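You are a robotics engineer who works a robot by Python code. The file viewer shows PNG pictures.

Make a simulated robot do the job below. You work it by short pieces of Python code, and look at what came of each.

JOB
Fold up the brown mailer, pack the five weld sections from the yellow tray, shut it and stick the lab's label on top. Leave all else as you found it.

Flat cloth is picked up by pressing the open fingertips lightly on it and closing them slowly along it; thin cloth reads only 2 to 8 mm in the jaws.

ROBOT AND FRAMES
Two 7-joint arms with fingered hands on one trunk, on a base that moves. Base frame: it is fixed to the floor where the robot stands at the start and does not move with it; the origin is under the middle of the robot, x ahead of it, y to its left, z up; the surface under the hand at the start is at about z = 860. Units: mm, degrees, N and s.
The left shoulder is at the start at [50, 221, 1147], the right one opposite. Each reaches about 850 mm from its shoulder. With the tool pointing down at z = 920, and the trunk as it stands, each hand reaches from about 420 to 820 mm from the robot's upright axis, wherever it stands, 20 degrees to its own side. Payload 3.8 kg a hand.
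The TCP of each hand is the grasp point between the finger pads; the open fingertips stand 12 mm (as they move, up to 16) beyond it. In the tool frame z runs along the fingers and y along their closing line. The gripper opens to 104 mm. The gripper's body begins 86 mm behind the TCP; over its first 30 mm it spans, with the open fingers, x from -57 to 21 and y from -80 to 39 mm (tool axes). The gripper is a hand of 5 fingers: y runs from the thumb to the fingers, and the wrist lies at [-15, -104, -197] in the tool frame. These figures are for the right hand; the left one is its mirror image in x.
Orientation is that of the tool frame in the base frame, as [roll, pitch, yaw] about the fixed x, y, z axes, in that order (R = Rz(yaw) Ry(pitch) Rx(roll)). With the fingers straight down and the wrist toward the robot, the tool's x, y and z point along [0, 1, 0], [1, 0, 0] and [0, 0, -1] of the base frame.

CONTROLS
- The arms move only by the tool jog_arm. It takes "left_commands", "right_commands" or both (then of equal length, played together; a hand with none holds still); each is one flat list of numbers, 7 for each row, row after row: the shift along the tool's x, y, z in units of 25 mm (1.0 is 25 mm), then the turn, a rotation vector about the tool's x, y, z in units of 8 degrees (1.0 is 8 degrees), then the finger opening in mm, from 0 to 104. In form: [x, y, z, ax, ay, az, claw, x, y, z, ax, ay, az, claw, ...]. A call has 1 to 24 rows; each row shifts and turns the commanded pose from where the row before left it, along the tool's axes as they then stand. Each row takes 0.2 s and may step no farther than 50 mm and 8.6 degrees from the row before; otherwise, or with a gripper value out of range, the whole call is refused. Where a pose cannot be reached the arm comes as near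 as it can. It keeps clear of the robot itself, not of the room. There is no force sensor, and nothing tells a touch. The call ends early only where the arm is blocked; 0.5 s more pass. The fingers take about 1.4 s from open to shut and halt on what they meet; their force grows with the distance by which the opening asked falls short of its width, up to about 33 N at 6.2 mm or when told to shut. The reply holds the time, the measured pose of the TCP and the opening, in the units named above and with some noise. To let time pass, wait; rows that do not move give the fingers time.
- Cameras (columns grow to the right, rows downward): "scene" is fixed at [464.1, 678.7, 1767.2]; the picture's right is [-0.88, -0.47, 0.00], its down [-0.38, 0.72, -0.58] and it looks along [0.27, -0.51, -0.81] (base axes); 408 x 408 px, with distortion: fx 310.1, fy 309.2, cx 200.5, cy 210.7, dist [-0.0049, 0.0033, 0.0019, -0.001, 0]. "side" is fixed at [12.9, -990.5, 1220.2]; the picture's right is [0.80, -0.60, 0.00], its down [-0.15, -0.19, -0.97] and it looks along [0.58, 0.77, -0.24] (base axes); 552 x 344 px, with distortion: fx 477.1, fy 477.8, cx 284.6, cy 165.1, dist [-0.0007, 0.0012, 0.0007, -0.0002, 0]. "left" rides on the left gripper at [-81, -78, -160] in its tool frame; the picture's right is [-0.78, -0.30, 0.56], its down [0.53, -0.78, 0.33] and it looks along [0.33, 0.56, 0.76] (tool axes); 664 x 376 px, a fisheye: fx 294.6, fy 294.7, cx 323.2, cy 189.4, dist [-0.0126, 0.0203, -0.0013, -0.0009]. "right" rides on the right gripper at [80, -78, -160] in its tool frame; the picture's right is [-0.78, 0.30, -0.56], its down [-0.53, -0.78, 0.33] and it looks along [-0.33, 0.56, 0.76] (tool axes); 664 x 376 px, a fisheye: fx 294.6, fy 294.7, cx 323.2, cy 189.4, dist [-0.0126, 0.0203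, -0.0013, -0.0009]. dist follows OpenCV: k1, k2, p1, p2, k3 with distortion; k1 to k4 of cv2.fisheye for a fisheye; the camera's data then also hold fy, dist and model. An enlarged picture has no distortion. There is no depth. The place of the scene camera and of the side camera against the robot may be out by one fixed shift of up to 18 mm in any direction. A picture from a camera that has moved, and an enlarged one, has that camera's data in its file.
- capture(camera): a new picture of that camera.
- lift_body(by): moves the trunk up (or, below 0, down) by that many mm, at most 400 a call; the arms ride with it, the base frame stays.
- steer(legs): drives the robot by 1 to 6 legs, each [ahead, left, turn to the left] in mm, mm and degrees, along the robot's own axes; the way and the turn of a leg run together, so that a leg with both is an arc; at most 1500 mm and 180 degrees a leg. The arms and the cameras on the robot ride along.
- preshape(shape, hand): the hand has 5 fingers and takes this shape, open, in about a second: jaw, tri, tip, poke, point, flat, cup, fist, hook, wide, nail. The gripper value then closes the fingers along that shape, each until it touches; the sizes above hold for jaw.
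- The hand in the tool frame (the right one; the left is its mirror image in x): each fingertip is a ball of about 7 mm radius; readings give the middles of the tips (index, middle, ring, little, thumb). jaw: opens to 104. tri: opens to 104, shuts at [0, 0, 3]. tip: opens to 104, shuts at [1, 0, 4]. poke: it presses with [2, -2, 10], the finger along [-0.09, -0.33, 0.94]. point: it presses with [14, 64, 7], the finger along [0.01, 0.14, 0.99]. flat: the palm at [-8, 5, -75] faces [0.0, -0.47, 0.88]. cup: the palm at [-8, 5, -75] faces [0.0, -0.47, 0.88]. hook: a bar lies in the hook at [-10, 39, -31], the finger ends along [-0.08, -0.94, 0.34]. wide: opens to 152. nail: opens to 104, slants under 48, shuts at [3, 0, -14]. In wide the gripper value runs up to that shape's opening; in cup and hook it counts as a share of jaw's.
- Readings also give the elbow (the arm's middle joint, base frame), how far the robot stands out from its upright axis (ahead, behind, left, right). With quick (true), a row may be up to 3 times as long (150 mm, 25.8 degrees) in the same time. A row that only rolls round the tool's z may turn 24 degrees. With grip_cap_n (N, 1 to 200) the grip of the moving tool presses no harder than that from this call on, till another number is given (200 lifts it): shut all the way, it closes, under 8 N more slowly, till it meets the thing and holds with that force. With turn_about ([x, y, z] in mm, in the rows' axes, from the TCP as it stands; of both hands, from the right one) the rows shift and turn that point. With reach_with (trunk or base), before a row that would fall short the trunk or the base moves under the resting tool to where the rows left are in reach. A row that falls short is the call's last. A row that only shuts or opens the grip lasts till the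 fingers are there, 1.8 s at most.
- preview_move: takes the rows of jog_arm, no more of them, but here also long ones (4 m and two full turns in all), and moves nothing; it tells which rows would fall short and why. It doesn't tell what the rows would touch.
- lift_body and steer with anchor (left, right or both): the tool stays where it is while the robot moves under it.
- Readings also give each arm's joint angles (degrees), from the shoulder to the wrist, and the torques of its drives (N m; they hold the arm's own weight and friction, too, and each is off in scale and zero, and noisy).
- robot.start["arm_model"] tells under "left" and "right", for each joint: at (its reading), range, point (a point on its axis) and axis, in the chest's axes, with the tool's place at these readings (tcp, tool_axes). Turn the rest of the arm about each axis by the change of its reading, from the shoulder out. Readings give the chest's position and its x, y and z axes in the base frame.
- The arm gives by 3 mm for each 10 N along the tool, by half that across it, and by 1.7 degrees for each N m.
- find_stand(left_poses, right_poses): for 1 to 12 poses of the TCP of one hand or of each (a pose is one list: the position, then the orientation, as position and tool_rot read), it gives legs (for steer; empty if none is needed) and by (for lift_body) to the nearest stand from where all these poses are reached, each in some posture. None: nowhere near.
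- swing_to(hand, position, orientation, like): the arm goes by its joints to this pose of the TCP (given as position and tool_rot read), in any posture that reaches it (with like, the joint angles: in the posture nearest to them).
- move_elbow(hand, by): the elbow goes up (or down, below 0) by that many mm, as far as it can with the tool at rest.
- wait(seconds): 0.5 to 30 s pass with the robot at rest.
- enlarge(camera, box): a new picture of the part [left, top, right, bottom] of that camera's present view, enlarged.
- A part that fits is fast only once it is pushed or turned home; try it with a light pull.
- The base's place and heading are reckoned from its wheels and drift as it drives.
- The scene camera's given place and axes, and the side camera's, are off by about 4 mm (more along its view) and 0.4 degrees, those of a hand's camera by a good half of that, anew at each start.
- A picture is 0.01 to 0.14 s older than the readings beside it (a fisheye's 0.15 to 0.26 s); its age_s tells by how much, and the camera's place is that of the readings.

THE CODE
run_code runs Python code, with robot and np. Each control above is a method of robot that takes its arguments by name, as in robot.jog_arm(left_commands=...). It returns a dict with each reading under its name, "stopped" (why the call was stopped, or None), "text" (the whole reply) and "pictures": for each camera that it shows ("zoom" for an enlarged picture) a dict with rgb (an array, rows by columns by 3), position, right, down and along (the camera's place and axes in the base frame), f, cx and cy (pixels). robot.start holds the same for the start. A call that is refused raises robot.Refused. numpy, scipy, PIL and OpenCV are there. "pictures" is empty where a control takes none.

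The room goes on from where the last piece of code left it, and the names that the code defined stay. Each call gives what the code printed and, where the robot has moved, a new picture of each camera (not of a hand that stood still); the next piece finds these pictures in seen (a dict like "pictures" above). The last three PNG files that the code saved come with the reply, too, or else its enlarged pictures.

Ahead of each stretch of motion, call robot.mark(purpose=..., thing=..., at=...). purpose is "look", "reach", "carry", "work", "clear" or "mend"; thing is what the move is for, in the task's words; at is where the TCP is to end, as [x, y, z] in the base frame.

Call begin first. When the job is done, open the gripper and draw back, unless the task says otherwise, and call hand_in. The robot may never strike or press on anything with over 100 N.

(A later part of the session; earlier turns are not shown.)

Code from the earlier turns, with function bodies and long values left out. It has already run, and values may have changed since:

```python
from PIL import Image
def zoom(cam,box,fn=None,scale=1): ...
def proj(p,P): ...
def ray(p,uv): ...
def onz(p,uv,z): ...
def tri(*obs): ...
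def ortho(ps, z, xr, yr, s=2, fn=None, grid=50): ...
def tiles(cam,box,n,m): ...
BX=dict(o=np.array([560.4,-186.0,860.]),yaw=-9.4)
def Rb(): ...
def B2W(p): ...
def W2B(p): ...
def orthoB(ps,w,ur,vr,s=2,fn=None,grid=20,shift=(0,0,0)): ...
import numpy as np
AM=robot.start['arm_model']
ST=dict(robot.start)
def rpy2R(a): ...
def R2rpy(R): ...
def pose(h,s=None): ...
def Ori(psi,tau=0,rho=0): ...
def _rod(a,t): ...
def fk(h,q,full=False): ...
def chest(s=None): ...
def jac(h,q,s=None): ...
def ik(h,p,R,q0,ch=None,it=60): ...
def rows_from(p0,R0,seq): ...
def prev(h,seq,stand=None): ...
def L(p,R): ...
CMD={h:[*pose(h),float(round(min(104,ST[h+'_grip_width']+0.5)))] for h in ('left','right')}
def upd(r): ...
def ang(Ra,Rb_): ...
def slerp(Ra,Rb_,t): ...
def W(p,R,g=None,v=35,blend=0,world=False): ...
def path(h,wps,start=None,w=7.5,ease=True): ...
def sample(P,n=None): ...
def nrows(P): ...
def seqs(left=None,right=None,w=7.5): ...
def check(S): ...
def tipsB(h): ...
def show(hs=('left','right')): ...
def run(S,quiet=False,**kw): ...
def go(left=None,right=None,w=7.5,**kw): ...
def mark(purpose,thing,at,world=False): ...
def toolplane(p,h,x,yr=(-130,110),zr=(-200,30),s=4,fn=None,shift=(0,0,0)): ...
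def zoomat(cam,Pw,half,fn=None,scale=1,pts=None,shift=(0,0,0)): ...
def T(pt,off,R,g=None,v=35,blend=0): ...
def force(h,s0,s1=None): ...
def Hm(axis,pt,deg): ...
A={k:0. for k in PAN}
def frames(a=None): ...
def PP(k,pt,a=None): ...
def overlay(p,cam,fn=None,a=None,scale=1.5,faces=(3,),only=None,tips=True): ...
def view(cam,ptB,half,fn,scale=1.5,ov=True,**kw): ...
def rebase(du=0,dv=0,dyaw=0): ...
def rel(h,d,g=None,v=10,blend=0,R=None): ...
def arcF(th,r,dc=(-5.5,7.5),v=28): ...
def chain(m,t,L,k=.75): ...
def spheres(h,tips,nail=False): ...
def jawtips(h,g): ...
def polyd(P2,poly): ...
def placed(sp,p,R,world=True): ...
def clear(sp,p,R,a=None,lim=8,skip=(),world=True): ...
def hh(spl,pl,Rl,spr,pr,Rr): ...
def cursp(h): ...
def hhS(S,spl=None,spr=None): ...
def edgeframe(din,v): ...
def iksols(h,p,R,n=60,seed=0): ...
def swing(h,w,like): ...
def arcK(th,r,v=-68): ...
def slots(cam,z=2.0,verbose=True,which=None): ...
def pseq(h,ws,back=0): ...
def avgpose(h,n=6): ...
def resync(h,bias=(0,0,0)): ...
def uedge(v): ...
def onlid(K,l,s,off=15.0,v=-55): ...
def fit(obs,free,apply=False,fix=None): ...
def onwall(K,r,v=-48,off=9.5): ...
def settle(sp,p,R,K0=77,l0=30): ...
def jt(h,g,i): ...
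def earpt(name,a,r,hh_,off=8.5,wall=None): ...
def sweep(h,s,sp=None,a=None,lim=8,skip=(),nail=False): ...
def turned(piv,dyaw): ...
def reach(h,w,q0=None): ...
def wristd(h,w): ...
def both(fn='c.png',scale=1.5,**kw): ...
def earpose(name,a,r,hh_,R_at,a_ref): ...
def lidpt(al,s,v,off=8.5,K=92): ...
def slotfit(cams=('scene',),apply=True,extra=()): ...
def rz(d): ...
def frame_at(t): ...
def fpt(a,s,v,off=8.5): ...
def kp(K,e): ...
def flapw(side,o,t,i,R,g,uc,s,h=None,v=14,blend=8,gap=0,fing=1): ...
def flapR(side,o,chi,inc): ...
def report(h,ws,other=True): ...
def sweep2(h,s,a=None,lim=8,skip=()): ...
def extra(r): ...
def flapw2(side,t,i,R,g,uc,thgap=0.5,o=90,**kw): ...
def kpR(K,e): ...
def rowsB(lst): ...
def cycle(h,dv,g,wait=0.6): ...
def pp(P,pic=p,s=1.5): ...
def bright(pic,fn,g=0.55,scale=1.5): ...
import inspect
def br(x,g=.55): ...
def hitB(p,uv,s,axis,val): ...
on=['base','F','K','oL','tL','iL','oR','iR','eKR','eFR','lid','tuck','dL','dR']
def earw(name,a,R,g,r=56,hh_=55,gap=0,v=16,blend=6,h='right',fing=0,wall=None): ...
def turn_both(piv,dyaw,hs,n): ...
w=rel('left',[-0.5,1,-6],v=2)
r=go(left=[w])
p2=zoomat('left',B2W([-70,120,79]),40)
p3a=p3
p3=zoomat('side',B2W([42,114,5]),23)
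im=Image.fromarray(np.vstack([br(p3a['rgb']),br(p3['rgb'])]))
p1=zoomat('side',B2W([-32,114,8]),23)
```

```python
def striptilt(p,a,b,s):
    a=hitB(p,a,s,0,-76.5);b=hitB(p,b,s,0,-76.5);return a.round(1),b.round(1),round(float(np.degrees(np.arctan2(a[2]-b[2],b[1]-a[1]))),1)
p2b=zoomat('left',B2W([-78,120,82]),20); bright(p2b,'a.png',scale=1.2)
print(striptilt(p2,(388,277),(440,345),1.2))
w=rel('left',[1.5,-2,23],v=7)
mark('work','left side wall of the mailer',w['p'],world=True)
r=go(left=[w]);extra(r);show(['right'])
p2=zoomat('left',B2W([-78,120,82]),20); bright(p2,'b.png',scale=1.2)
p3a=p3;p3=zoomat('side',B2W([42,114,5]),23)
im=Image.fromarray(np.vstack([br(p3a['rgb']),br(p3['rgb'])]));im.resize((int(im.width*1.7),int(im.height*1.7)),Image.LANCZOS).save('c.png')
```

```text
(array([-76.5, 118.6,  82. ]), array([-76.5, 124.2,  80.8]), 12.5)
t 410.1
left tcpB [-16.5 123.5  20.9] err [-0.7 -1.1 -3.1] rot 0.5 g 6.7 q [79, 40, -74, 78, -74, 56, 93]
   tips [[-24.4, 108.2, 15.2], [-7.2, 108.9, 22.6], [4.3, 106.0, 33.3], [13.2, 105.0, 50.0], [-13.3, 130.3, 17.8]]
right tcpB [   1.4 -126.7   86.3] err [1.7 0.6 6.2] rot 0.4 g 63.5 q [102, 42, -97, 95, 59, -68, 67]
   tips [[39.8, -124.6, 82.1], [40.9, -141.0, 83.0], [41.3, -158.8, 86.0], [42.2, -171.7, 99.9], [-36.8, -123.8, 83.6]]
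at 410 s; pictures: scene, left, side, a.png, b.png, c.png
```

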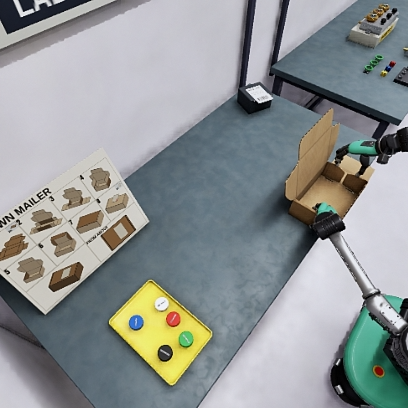

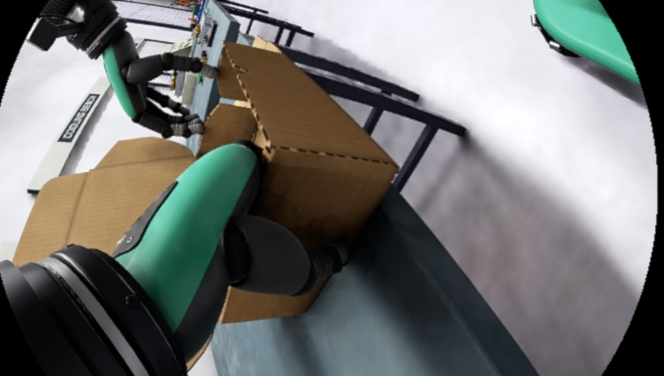

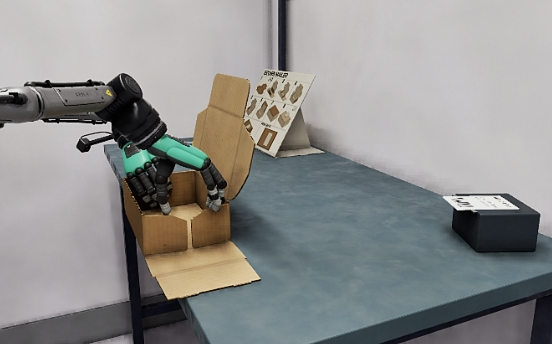

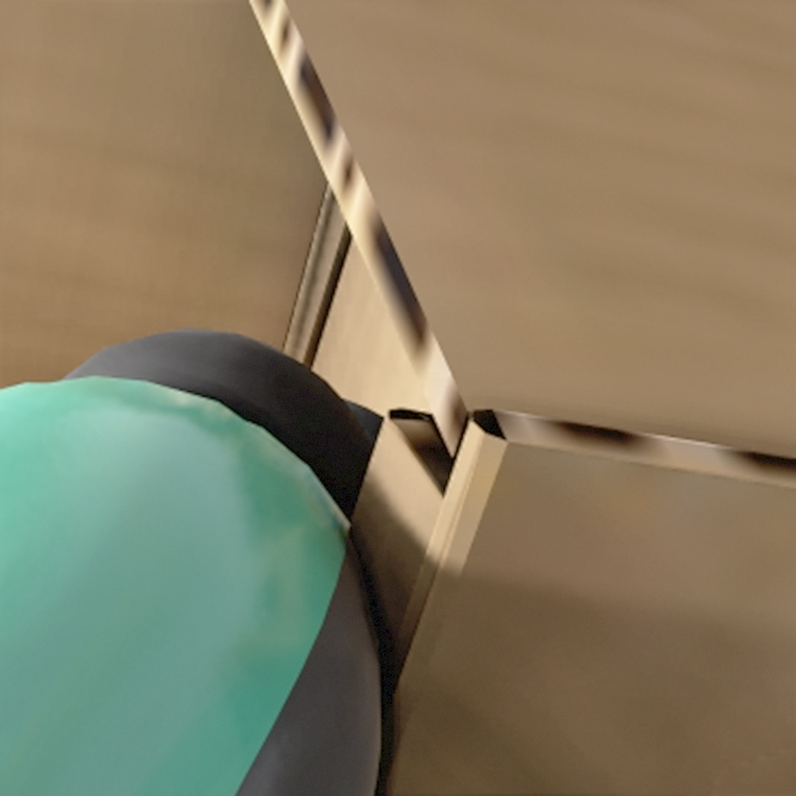

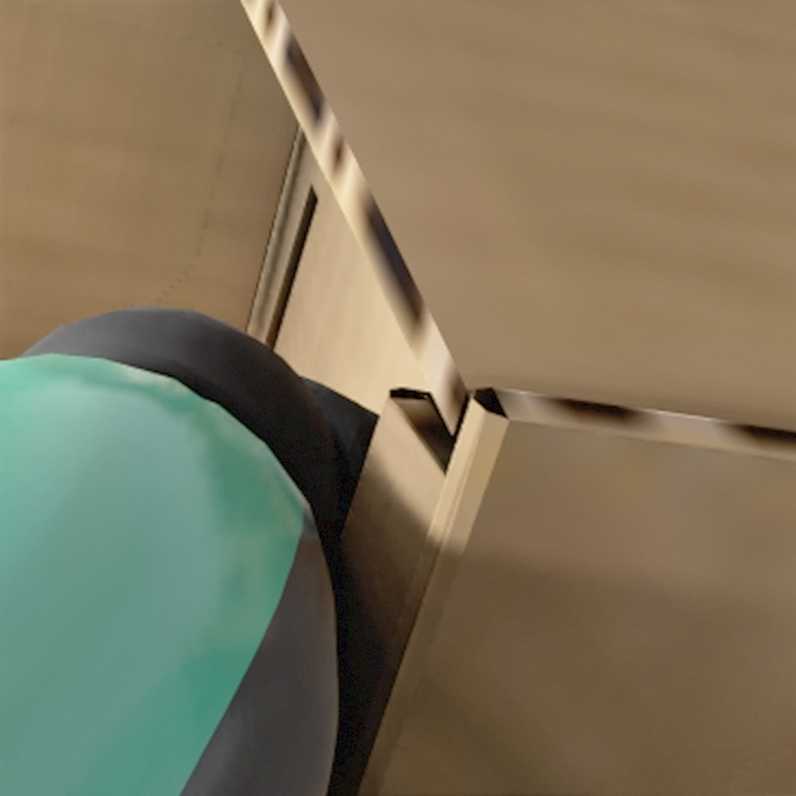

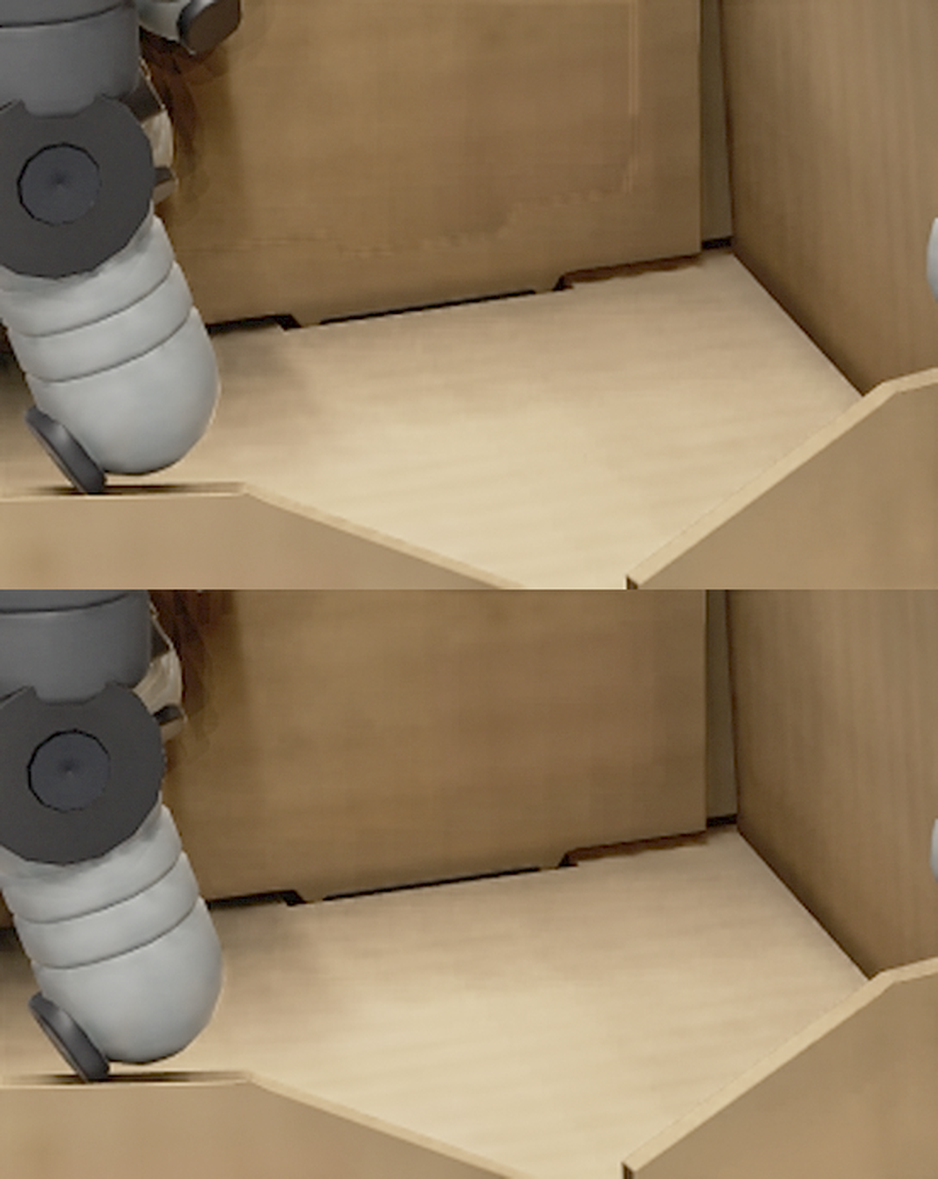

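```python
A.update(tL=77,iL=103,F=90,K=90,lid=-13)
BXs=dict(BX);BX.update(turned((-15,121),-2.6))
print([round(uedge(v)) for v in(124,0,-124,-200,-265)])
w0=flapw('R',0,0,0,flapR('R',0,0,-26),104,-62,56,gap=5,v=14,blend=4)
raise_=[flapw('R',o,t,t,flapR('R',o,chi,inc),g,uc,56,v=22,blend=10) for o,t,chi,inc,uc,g in[(10,0,3,-22,-60,104),(25,1,15,-12,-52,104),(45,2,38,0,-40,104),(68,3,60,12,-25,100),(90,4,76,22,-10,88)]]
report('right',[w0]+raise_)
pre=W(w0['p']+Rb()@np.array([-32,0,0.]),w0['R'],104,v=30,blend=12,world=True)
up=rel('right',[0,0,34],v=12,blend=12,g=70)
mid=T([-95,-215,95],jt('right',90,1),Ori(0,30),90,v=40,blend=50)
S=seqs(right=[up,mid,pre]);check(S);print(sweep2('right',S['right'][3:],lim=10))
for i,(p,R,g) in enumerate(S['right']): print(i,W2B(p+R@jt('right',g,1)).round(),W2B(p+R@jt('right',g,4)).round(),round(g))
S2=seqs(right=[up,mid,pre,w0]+raise_);check(S2)
BX.update(BXs)
```

```text
[-52, -46, -40, -36, -33]
[0, 0, 0] [ -91. -253.  -66.] {'iR:ring3': 5.0} table 99 wd 432 329.0
[10, 0, 0] [ -86. -264.  -39.] {'iR:idx2': 4.1, 'iR:idx3': 2.1, 'iR:mid2': 3.1, 'iR:mid3': 1.7, 'iR:ring3': -0.0} table 99 wd 425 325.2
[25, 1, 1] [ -70. -273.   -0.] {'iR:idx2': 4.0, 'iR:idx3': 0.4, 'iR:mid2': 3.8, 'iR:mid3': 1.2, 'iR:ring2': 3.9, 'iR:ring3': -0.0} table 99 wd 435 315.5
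[45, 2, 2] [ -50. -264.   51.] {'iR:idx3': 0.0, 'iR:mid3': 0.9, 'iR:ring3': 1.0} table 90 wd 457 295.7
[68, 3, 3] [ -31. -227.   98.] {'iR:idx3': -0.0, 'iR:mid3': 0.6, 'iR:ring3': 1.7} table 58 wd 491 258.3
[90, 4, 4] [ -17. -173.  125.] {'iR:idx3': 0.0, 'iR:mid3': 0.2, 'iR:ring3': 1.9} table 96 wd 523 209.8
right 13 rows: every row is in reach
{'table': (52.8, 8, 'mid3')}
0 [  52. -139.   83.] [ -31. -125.   84.] 68
1 [  52. -139.   94.] [ -32. -125.   95.] 69
2 [  48. -141.  108.] [ -37. -127.  108.] 71
3 [  18. -157.  106.] [ -71. -144.   96.] 75
4 [ -13. -174.  102.] [-104. -161.   82.] 79
5 [ -45. -190.   99.] [-137. -178.   67.] 83
6 [ -73. -206.   93.] [-165. -195.   48.] 88
7 [ -88. -220.   80.] [-178. -209.   22.] 91
8 [ -92. -231.   60.] [-176. -220.  -10.] 95
9 [ -92. -240.   39.] [-169. -229.  -42.] 97
10 [ -92. -250.   18.] [-161. -239.  -73.] 100
11 [ -93. -259.   -3.] [-153. -248. -104.] 103
12 [ -94. -264.  -15.] [-148. -253. -121.] 104
right 29 rows: right hand would fall short: row 12, 13, 14, 15 (row 12: joint 3, 7 at its end (1 is at the shoulder); short by 12.0 mm and 6.0 degrees; another posture of the arm reaches the last pose; with reach_with the robot looks for a place from which the rows are in reach)
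at 410 s; pictures: scene, side
```

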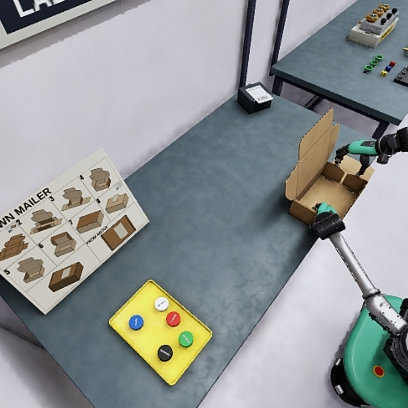

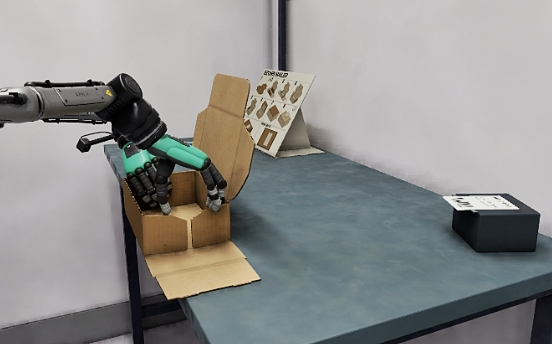

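```python
print(AM['right']['range'],AM['left']['range']);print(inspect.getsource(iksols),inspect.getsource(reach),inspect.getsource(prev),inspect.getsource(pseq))
BXs=dict(BX);BX.update(turned((-15,121),-2.6))
keys=[w0]+raise_
for t,tau,rho,g in[(25,28,-12,78),(40,22,-6,65),(52,14,-6,55),(60,6,-6,55),(67,0,-6,55)]:
    f=flapw2 if t>45 else None
    w=flapw2('R',t,t,Ori(90,tau,rho),g,-5) if f else flapw('R',90,t,t,Ori(90,tau,rho),g,-5,56)
    keys.append(w)
for w in keys:
    sols=iksols('right',w['p'],w['R'],n=40)
    print(list(w['a'].values()),W2B(w['p']).round(),len(sols))
    for s in sols[:5]: print('     ',s if not isinstance(s,np.ndarray) else s.round())
BX.update(BXs)
```

```text
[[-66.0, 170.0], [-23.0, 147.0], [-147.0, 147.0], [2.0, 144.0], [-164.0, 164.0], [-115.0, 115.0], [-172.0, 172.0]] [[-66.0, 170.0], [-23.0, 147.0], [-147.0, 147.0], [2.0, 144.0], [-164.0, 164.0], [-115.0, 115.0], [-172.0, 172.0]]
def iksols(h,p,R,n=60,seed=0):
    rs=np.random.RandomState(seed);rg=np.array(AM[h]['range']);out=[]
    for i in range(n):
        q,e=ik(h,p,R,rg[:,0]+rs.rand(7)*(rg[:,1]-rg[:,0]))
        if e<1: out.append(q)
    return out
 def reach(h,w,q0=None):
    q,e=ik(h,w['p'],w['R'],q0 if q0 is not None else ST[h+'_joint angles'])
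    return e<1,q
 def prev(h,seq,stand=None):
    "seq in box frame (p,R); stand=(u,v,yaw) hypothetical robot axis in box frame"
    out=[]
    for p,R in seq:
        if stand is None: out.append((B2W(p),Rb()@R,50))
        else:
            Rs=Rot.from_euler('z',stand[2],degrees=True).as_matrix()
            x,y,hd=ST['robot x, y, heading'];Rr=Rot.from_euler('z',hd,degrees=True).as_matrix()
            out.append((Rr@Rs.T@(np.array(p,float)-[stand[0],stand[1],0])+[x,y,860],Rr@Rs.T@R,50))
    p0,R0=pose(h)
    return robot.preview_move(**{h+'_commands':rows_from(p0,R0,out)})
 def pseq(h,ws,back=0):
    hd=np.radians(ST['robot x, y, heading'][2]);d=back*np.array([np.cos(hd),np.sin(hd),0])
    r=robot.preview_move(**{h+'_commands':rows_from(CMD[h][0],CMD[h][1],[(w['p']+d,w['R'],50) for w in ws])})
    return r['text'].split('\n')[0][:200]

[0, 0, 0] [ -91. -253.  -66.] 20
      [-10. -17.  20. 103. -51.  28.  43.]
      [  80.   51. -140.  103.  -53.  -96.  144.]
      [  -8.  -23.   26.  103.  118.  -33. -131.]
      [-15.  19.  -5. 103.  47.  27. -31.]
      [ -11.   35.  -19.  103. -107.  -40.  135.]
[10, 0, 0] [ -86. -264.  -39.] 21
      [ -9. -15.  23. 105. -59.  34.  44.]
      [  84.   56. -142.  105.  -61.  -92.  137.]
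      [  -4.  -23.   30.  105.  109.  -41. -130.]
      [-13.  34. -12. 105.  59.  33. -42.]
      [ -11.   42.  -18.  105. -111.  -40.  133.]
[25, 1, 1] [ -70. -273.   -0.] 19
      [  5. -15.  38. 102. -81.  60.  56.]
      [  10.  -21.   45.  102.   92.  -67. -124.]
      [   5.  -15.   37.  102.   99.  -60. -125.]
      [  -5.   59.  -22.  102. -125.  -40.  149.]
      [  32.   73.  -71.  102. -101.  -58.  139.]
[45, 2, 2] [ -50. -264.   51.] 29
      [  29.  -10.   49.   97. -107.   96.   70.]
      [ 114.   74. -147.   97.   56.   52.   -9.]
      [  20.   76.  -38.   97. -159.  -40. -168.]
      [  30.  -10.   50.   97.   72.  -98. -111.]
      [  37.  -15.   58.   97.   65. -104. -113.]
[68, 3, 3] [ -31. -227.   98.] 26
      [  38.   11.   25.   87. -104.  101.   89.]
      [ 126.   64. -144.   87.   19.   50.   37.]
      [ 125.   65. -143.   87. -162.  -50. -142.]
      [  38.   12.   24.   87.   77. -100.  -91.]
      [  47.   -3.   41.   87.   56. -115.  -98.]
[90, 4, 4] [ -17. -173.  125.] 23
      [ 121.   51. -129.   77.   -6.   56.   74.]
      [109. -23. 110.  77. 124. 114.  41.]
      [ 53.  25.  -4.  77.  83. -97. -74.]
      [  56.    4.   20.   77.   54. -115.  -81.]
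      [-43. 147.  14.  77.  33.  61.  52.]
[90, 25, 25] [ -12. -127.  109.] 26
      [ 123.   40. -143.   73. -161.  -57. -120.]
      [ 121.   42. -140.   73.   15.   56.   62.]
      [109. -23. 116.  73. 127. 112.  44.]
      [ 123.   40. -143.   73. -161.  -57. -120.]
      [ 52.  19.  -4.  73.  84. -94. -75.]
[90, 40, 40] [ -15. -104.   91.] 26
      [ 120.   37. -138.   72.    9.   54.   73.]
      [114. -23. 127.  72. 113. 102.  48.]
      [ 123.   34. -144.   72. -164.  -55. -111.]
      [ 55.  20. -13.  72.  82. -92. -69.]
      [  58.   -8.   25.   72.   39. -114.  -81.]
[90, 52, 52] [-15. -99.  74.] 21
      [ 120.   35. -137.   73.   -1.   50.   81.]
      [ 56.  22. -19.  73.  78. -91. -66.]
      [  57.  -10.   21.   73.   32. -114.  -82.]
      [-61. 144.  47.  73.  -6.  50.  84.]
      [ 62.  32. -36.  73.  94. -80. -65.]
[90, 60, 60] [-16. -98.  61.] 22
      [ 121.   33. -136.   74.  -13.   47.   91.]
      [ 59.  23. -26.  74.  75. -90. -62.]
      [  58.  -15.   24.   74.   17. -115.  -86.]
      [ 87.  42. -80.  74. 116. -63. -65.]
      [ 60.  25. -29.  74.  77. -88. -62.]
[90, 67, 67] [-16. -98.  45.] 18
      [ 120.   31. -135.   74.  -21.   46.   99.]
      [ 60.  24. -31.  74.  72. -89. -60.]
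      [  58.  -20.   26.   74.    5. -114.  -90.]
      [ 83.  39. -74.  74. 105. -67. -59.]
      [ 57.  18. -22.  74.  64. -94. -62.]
at 410 s; pictures: none, as the robot has not moved
```

```python
BXs=dict(BX);BX.update(turned((-15,121),-2.6))
def jpath(h,q0,q1,g0,g1,n=20):
    c,Rc=chest();out=[]
    for s in np.linspace(0,1,n):
        q=np.array(q0)*(1-s)+np.array(q1)*s;t,R=fk(h,q);out.append((c+Rc@t,Rc@R,g0*(1-s)+g1*s))
    return out
def follow(h,ws,q):
    out=[]
    S=[]
    for a,b in zip(ws[:-1],ws[1:]):
        for s in np.linspace(0,1,7)[1:]:
            q,e=ik(h,a['p']+(b['p']-a['p'])*s,slerp(a['R'],b['R'],s),q)
        out.append((q.round().astype(int).tolist(),round(e,1)))
    return out
cur=dict(p=CMD['right'][0],R=CMD['right'][1])
mid=T([-100,-210,120],jt('right',104,1),Ori(0,15),104,v=40)
fo=follow('right',[cur,up,mid],ST['right_joint angles']);print(fo)
qm=np.array(fo[-1][0],float)
pre=W(w0['p']+Rb()@np.array([-45,0,0.]),w0['R'],104,v=30,blend=12,world=True)
for like in ([-12,10,0,103,20,26,-10],[-11,35,-19,103,60,30,-40],[-8,0,10,103,150,-28,-160],[-11,35,-19,103,-107,-40,135],[-5,60,-35,103,-100,-55,130]):
    q1,e=ik('right',pre['p'],pre['R'],like);P=jpath('right',qm,q1,104,104)
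    print(q1.round(),round(e,1),sweep2('right',P,lim=15));print('   ',[W2B(p+R@jt('right',g,1)).round().astype(int).tolist() for p,R,g in P[::3]])
    print('   ',follow('right',[pre]+keys,q1))
BX.update(BXs)
```

```text
[([105, 42, -95, 94, 62, -71, 64], np.float64(0.0)), ([107, 78, -102, 144, 39, -73, 80], np.float64(7.4))]
[-24.   8.   2. 109.  20.  24. -12.] 0.1 {'F:th3': (5.7, 16), 'base:th3': (7.3, 16), 'F:idx2': (12.4, 17), 'F:idx3': (12.4, 17), 'eFR:idx2': (10.6, 17), 'eFR:idx3': (4.8, 17), 'table': (39.7, 18, 'mid3')}
    [[-95, -210, 118], [-91, -74, 108], [-113, 41, 128], [-117, 95, 172], [-83, 63, 195], [-44, -48, 147], [-72, -207, 29]]
    [([-15, 8, 2, 103, 20, 21, -12], np.float64(0.1)), ([-15, 15, 2, 105, 17, 22, -13], np.float64(0.1)), ([-12, 38, -2, 102, 14, 29, -4], np.float64(0.0)), ([8, 69, -21, 97, 6, 38, 22], np.float64(0.1)), ([52, 68, -48, 87, -32, 53, 70], np.float64(0.0)), ([76, 54, -60, 77, -53, 68, 98], np.float64(0.0)), ([73, 48, -59, 73, -50, 66, 96], np.float64(0.1)), ([77, 44, -64, 72, -55, 66, 105], np.float64(0.1)), ([80, 43, -69, 73, -62, 65, 111], np.float64(0.1)), ([83, 41, -73, 74, -69, 65, 117], np.float64(0.1)), ([85, 39, -77, 74, -74, 66, 120], np.float64(0.1))]
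[-22.  31. -13. 109.  63.  38. -42.] 0.2 {'F:ring3': (-7.7, 16), 'F:mid3': (-7.3, 16), 'F:ring2': (-3.7, 16), 'F:lit2': (10.8, 16), 'F:lit3': (2.1, 16), 'F:idx2': (10.6, 16), 'F:idx3': (-5.6, 16), 'F:mid2': (1.3, 16), 'eFR:mid2': (14.1, 16), 'eFR:mid3': (13.4, 17), 'eFR:ring2': (-1.7, 16), 'eFR:ring3': (-1.9, 16), 'eFR:lit2': (10.2, 16), 'eFR:lit3': (-0.4, 16), 'eFR:idx3': (-1.2, 17), 'oR:idx3': (11.3, 18), 'oR:mid3': (8.3, 18), 'tR:mid3': (9.7, 18), 'tR:ring3': (14.0, 18), 'iR:mid3': (10.9, 18), 'iR:ring3': (10.9, 18), 'table': (44.4, 18, 'mid3')}
    [[-95, -210, 118], [-108, -92, 76], [-137, 9, 71], [-147, 65, 98], [-121, 51, 122], [-79, -42, 98], [-84, -202, 18]]
    [([-13, 29, -14, 103, 65, 35, -42], np.float64(0.1)), ([-13, 36, -13, 105, 61, 34, -43], np.float64(0.1)), ([-7, 55, -18, 102, 50, 38, -28], np.float64(0.0)), ([20, 76, -38, 97, 21, 40, 12], np.float64(0.0)), ([59, 69, -56, 87, -27, 52, 67], np.float64(0.0)), ([80, 55, -67, 77, -48, 66, 96], np.float64(0.0)), ([77, 49, -66, 73, -45, 64, 94], np.float64(0.1)), ([81, 45, -71, 72, -50, 64, 103], np.float64(0.1)), ([84, 44, -76, 73, -57, 63, 109], np.float64(0.1)), ([87, 42, -80, 74, -64, 63, 115], np.float64(0.1)), ([89, 40, -83, 74, -69, 63, 119], np.float64(0.1))]
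[ -22.   -8.   12.  109.  155.  -25. -156.] 0.0 {'F:th3': (10.2, 17), 'eFR:th3': (11.9, 17), 'table': (56.1, 17, 'th3')}
    [[-95, -210, 118], [-156, -67, 58], [-249, 66, 72], [-298, 142, 166], [-245, 123, 263], [-124, 0, 246], [-78, -194, 67]]
    [([-13, -6, 12, 103, 155, -22, -156], np.float64(0.1)), ([-13, 0, 12, 105, 152, -24, -157], np.float64(0.1)), ([-10, 19, 11, 102, 150, -32, -151], np.float64(0.0)), ([2, 50, 1, 97, 148, -42, -131], np.float64(0.0)), ([40, 61, -28, 87, 134, -58, -103], np.float64(0.0)), ([66, 49, -44, 77, 117, -74, -78], np.float64(0.0)), ([65, 43, -44, 73, 119, -71, -80], np.float64(0.1)), ([69, 40, -50, 72, 114, -72, -72], np.float64(0.1)), ([71, 39, -54, 73, 108, -71, -67], np.float64(0.1)), ([74, 38, -59, 74, 101, -72, -61], np.float64(0.1)), ([76, 37, -62, 74, 96, -72, -58], np.float64(0.1))]
[ -19.   38.  -18.  109. -109.  -44.  135.] 0.0 {'F:th3': (-8.0, 10), 'eFR:th3': (-8.2, 11), 'F:th2': (-5.1, 11), 'eFR:th2': (-5.1, 11), 'oR:th3': (-0.4, 15), 'oR:th2': (10.1, 15), 'iR:idx3': (10.9, 18), 'iR:mid3': (9.2, 18), 'iR:ring3': (12.2, 18), 'table': (30.9, 14, 'th3')}
    [[-95, -210, 118], [-40, -177, 143], [-10, -148, 162], [0, -141, 167], [-7, -162, 147], [-33, -201, 97], [-83, -248, 17]]
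    [([-11, 35, -19, 103, -107, -40, 134], np.float64(0.1)), ([-11, 41, -18, 105, -111, -39, 133], np.float64(0.1)), ([-5, 59, -23, 102, -124, -41, 148], np.float64(0.0)), ([109, 76, -141, 97, -127, -51, 172], np.float64(0.2)), ([123, 69, -147, 103, -128, -35, 172], np.float64(76.4)), ([137, 58, -147, 113, -107, -4, 172], np.float64(113.9)), ([132, 51, -147, 109, -104, -16, 172], np.float64(107.0)), ([133, 45, -147, 109, -95, -9, 172], np.float64(106.7)), ([133, 40, -147, 108, -93, -2, 172], np.float64(98.9)), ([104, 41, -107, 74, -43, 54, 107], np.float64(0.1)), ([106, 38, -111, 74, -47, 53, 112], np.float64(0.1))]
[ -9.  52. -36. 109. -94. -59. 131.] 0.0 {'oR:th3': (-5.8, 12), 'tR:th3': (2.4, 12), 'iR:th3': (9.0, 12), 'oR:th2': (6.7, 12), 'tR:th2': (12.1, 12), 'iR:th2': (14.1, 13), 'iR:idx3': (4.8, 18), 'iR:mid3': (4.5, 18), 'iR:ring3': (8.8, 18), 'table': (33.6, 17, 'mid3')}
    [[-95, -210, 118], [-45, -210, 124], [-13, -207, 124], [-1, -211, 114], [-9, -223, 91], [-38, -240, 54], [-86, -259, 4]]
    [([-1, 49, -36, 103, -93, -53, 131], np.float64(0.1)), ([-1, 55, -35, 105, -97, -52, 129], np.float64(0.1)), ([5, 67, -38, 102, -113, -48, 142], np.float64(0.0)), ([109, 76, -141, 97, -127, -51, 172], np.float64(0.2)), ([123, 69, -147, 103, -128, -35, 172], np.float64(76.4)), ([137, 58, -147, 113, -107, -4, 172], np.float64(113.9)), ([132, 51, -147, 109, -104, -16, 172], np.float64(107.0)), ([133, 45, -147, 109, -95, -9, 172], np.float64(106.7)), ([133, 40, -147, 108, -93, -2, 172], np.float64(98.9)), ([104, 41, -107, 74, -43, 54, 107], np.float64(0.1)), ([106, 38, -111, 74, -47, 53, 112], np.float64(0.1))]
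at 410 s; pictures: none, as the robot has not moved
```

```python
BXs=dict(BX);BX.update(turned((-15,121),-2.6))
def mk(sched): return [flapw('R',o,t,t,Ori(psi,tau,rho),g,uc,56,v=22,blend=10,fing=f) for o,t,psi,tau,rho,uc,g,f in sched]
roll=[flapw('R',90,25,25,Ori(90,28,-12),78,-5,56),flapw('R',90,40,40,Ori(90,22,-6),65,-5,56),flapw2('R',52,52,Ori(90,14,-6),55,-5),flapw2('R',60,60,Ori(90,6,-6),55,-5),flapw2('R',67,67,Ori(90,0,-6),55,-5)]
for nm,(R0_,sched) in {'A':(Ori(12,60,0),[(10,0,20,58,0,-60,104,1),(25,1,36,52,0,-50,104,1),(45,2,56,44,0,-36,104,1),(68,3,75,34,0,-20,100,1),(90,4,88,24,0,-8,88,1)]),
 'B':(Ori(20,56,0),[(10,0,30,54,0,-60,104,1),(25,1,48,48,0,-50,104,1),(45,2,66,40,0,-36,104,1),(68,3,80,30,0,-20,100,1),(90,4,88,24,0,-8,88,1)])}.items():
    w0=flapw('R',0,0,0,R0_,104,-60,56,gap=5,v=14,blend=4);rs=mk(sched)
    pre=W(w0['p']+Rb()@np.array([-30,-8,0.]),w0['R'],104,v=30,blend=12,world=True)
    mid=T([-75,-225,105],jt('right',90,1),Ori(5,25),90,v=40,blend=50)
    print(nm);report('right',[w0]+rs)
    print(pseq('right',[up,mid,pre,w0]+rs+roll))
    print(follow('right',[cur,up,mid,pre,w0]+rs+roll,ST['right_joint angles']))
BX.update(BXs)
```

```text
A
[0, 0, 0] [ -95. -260.  -66.] {} table 99 wd 429 330.2
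[10, 0, 0] [ -96. -266.  -34.] {'iR:idx2': 4.5, 'iR:idx3': 0.0, 'iR:mid2': 1.9, 'iR:mid3': 1.7, 'iR:ring2': 2.9, 'iR:ring3': 2.4} table 99 wd 412 326.6
[25, 1, 1] [ -88. -271.    5.] {'iR:idx2': 0.2, 'iR:idx3': -0.0} table 99 wd 418 319.6
[45, 2, 2] [ -70. -263.   55.] {'iR:idx3': -0.0} table 86 wd 457 300.8
[68, 3, 3] [ -43. -227.  102.] {'iR:idx3': -0.0, 'iR:mid3': 3.9} table 99 wd 510 261.4
[90, 4, 4] [ -21. -172.  125.] {'iR:idx3': -0.1, 'iR:mid3': -0.0, 'iR:ring3': 1.9} table 95 wd 549 209.7
every row is in reach
[([105, 42, -95, 94, 62, -71, 64], np.float64(0.0)), ([97, 85, -105, 143, 15, -57, 83], np.float64(0.1)), ([68, 70, -124, 108, -76, -75, 148], np.float64(0.1)), ([69, 66, -122, 104, -73, -73, 148], np.float64(0.0)), ([76, 75, -123, 108, -82, -61, 155], np.float64(0.0)), ([109, 82, -147, 110, -99, -42, 172], np.float64(13.8)), ([124, 85, -147, 116, -102, -19, 172], np.float64(71.6)), ([137, 74, -147, 117, -95, -1, 172], np.float64(114.6)), ([103, 51, -102, 67, -23, 68, 95], np.float64(0.0)), ([97, 51, -98, 73, -21, 57, 82], np.float64(0.1)), ([100, 46, -103, 72, -25, 56, 92], np.float64(0.1)), ([104, 43, -108, 73, -32, 53, 98], np.float64(0.1)), ([108, 40, -113, 74, -38, 52, 105], np.float64(0.1)), ([110, 37, -117, 74, -42, 51, 109], np.float64(0.1))]
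B
[0, 0, 0] [ -98. -266.  -65.] {'iR:ring2': 4.9, 'iR:ring3': 4.9} table 99 wd 429 331.4
[10, 0, 0] [ -98. -274.  -32.] {'iR:idx3': 0.0, 'iR:mid2': 0.5, 'iR:mid3': 0.5, 'iR:ring2': 2.7, 'iR:ring3': 2.0} table 99 wd 424 328.2
[25, 1, 1] [ -87. -281.    9.] {'iR:idx2': 0.3, 'iR:idx3': 0.0, 'iR:mid2': 4.3, 'iR:mid3': 4.6} table 46 wd 452 321.7
[45, 2, 2] [ -65. -269.   60.] {'iR:idx3': 0.0} table 87 wd 493 302.2
[68, 3, 3] [ -40. -230.  105.] {'iR:idx3': -0.0, 'iR:mid3': 2.6} table 99 wd 527 261.7
[90, 4, 4] [ -21. -172.  125.] {'iR:idx3': -0.1, 'iR:mid3': -0.0, 'iR:ring3': 1.9} table 95 wd 549 209.7
every row is in reach
[([105, 42, -95, 94, 62, -71, 64], np.float64(0.0)), ([97, 85, -105, 143, 15, -57, 83], np.float64(0.1)), ([71, 76, -125, 108, -85, -64, 155], np.float64(0.1)), ([72, 72, -123, 104, -82, -62, 156], np.float64(0.1)), ([80, 80, -124, 105, -98, -50, 170], np.float64(0.0)), ([112, 83, -147, 110, -104, -36, 172], np.float64(50.7)), ([127, 83, -147, 116, -104, -13, 172], np.float64(102.0)), ([101, 64, -105, 75, -16, 62, 89], np.float64(0.0)), ([105, 51, -106, 67, -20, 67, 94], np.float64(0.0)), ([100, 51, -102, 73, -19, 57, 81], np.float64(0.2)), ([102, 45, -106, 72, -22, 56, 90], np.float64(0.1)), ([106, 43, -111, 73, -29, 53, 96], np.float64(0.1)), ([110, 39, -116, 74, -34, 51, 103], np.float64(0.1)), ([112, 36, -120, 74, -38, 50, 108], np.float64(0.1))]
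at 410 s; pictures: scene, side
```

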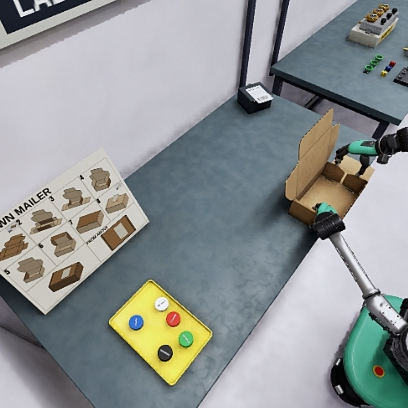

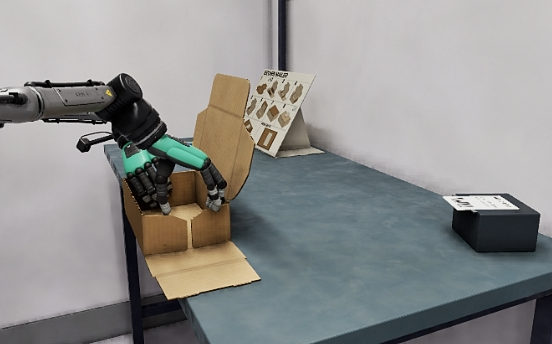

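```python
mark('work','left side wall of the mailer',W2B(CMD['left'][0])+[0,0,-2.5])
r=run({'left':[(CMD['left'][0]+[0,0,-2.5],CMD['left'][1],0)]},grip_cap_n=25,quiet=True)
up=rel('right',[0,-2,36],v=12,blend=12,g=70)
BX.update(turned((-15,121),-2.4))
R0_=Ori(8,62,0)
w0=flapw('R',0,0,0,R0_,104,-60,56,gap=5,v=14,blend=4)
pre=W(w0['p']+Rb()@np.array([-32,-4,0.]),w0['R'],104,v=30,blend=12,world=True)
mid=T([-70,-235,100],jt('right',90,1),Ori(3,27),90,v=40,blend=50)
S=seqs(right=[up,mid,pre]);n=len(S['right'])
S['left']=[tuple(CMD['left'])]*4+turn_both((-15,121),-4.6,('left',),n-4)['left']
check(S);sw=sweep2('right',S['right'][3:],lim=10);print(sw,hhS(S))
if len(sw)==1 and sw['table'][0]>15:
    mark('reach','right side flap of the mailer',pre['p'],world=True)
    r=run(S);extra(r);print(ST['right_elbow'])
    ps=view('scene',[0,-40,40],62,'a.png',scale=2.4,only=on)
    pd=view('side',[0,-60,30],120,'b.png',scale=2.0,only=on)
    pr=view('right',[-40,-220,0],150,'c.png',scale=1.5,only=on)
```

```text
right 13 rows: every row is in reach
left 13 rows: every row is in reach
{'iR:mid3': (7.8, 8), 'iR:ring3': (8.6, 8), 'table': (45.0, 7, 'mid3')} (167.3, 'palm', 'cam', 0)
at 411 s; pictures: scene, side
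```

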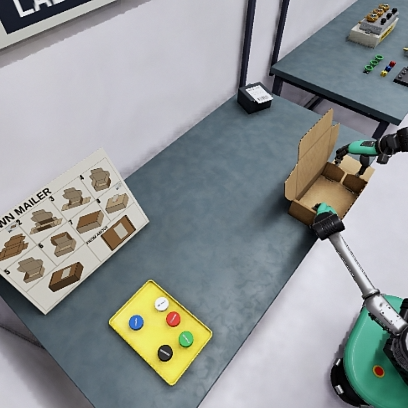

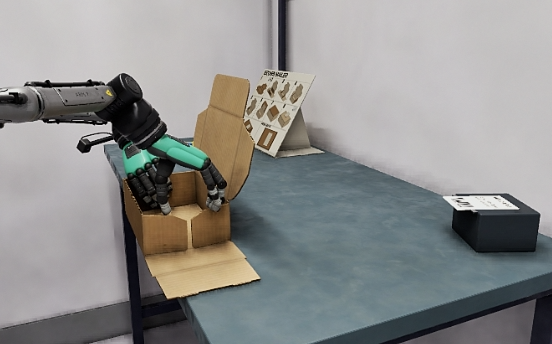

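```python
pre=W(w0['p']+Rb()@np.array([-42,-4,0.]),w0['R'],104,v=30,blend=12,world=True)
mid=T([-85,-245,85],jt('right',90,1),Ori(3,30),90,v=40,blend=45)
S=seqs(right=[up,mid,pre]);n=len(S['right'])
S['left']=[tuple(CMD['left'])]*4+turn_both((-15,121),-4.6,('left',),n-4)['left']
txt=robot.preview_move(right_commands=rows_from(CMD['right'][0],CMD['right'][1],S['right']))['text'].split('\n')[0];print(txt)
sw=sweep2('right',S['right'][3:],lim=15);print(sw,hhS(S))
if len(sw)==1 and sw['table'][0]>15 and 'every row' in txt:
    mark('reach','right side flap of the mailer',pre['p'],world=True)
    r=run(S);extra(r);print(ST['right_elbow'])
    ps=view('scene',[0,-40,40],62,'a.png',scale=2.4,only=on)
    pd=view('side',[0,-60,30],120,'b.png',scale=2.0,only=on)
    pr=view('right',[-40,-220,0],150,'c.png',scale=1.5,only=on)
```

```text
every row is in reach
{'table': (55.3, 7, 'mid3')} (167.2, 'palm', 'cam', 0)
t 413.9
right tcpB [-134.7 -258.8  -66.7] err [-0.2  2.7 -0.1] rot 0.2 g 97.8 q [62, 67, -120, 108, -74, -82, 143]
   tips [[-106.6, -248.8, -18.0], [-102.5, -265.6, -16.3], [-102.8, -282.7, -14.5], [-119.5, -299.5, -10.1], [-159.6, -262.6, -119.9]]
left tcpB [-13.  123.8  21.4] err [ 2.7 -0.8 -0.1] rot 0.5 g 5.3 q [78, 38, -73, 74, -71, 60, 86]
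   tips [[-20.4, 110.6, 15.2], [-4.9, 109.4, 22.5], [7.8, 108.5, 33.3], [15.9, 105.8, 51.3], [-10.8, 128.3, 19.2]]
[-157.6, -500.2, 1054.9]
at 414 s; pictures: scene, right, left, side, a.png, b.png, c.png
```

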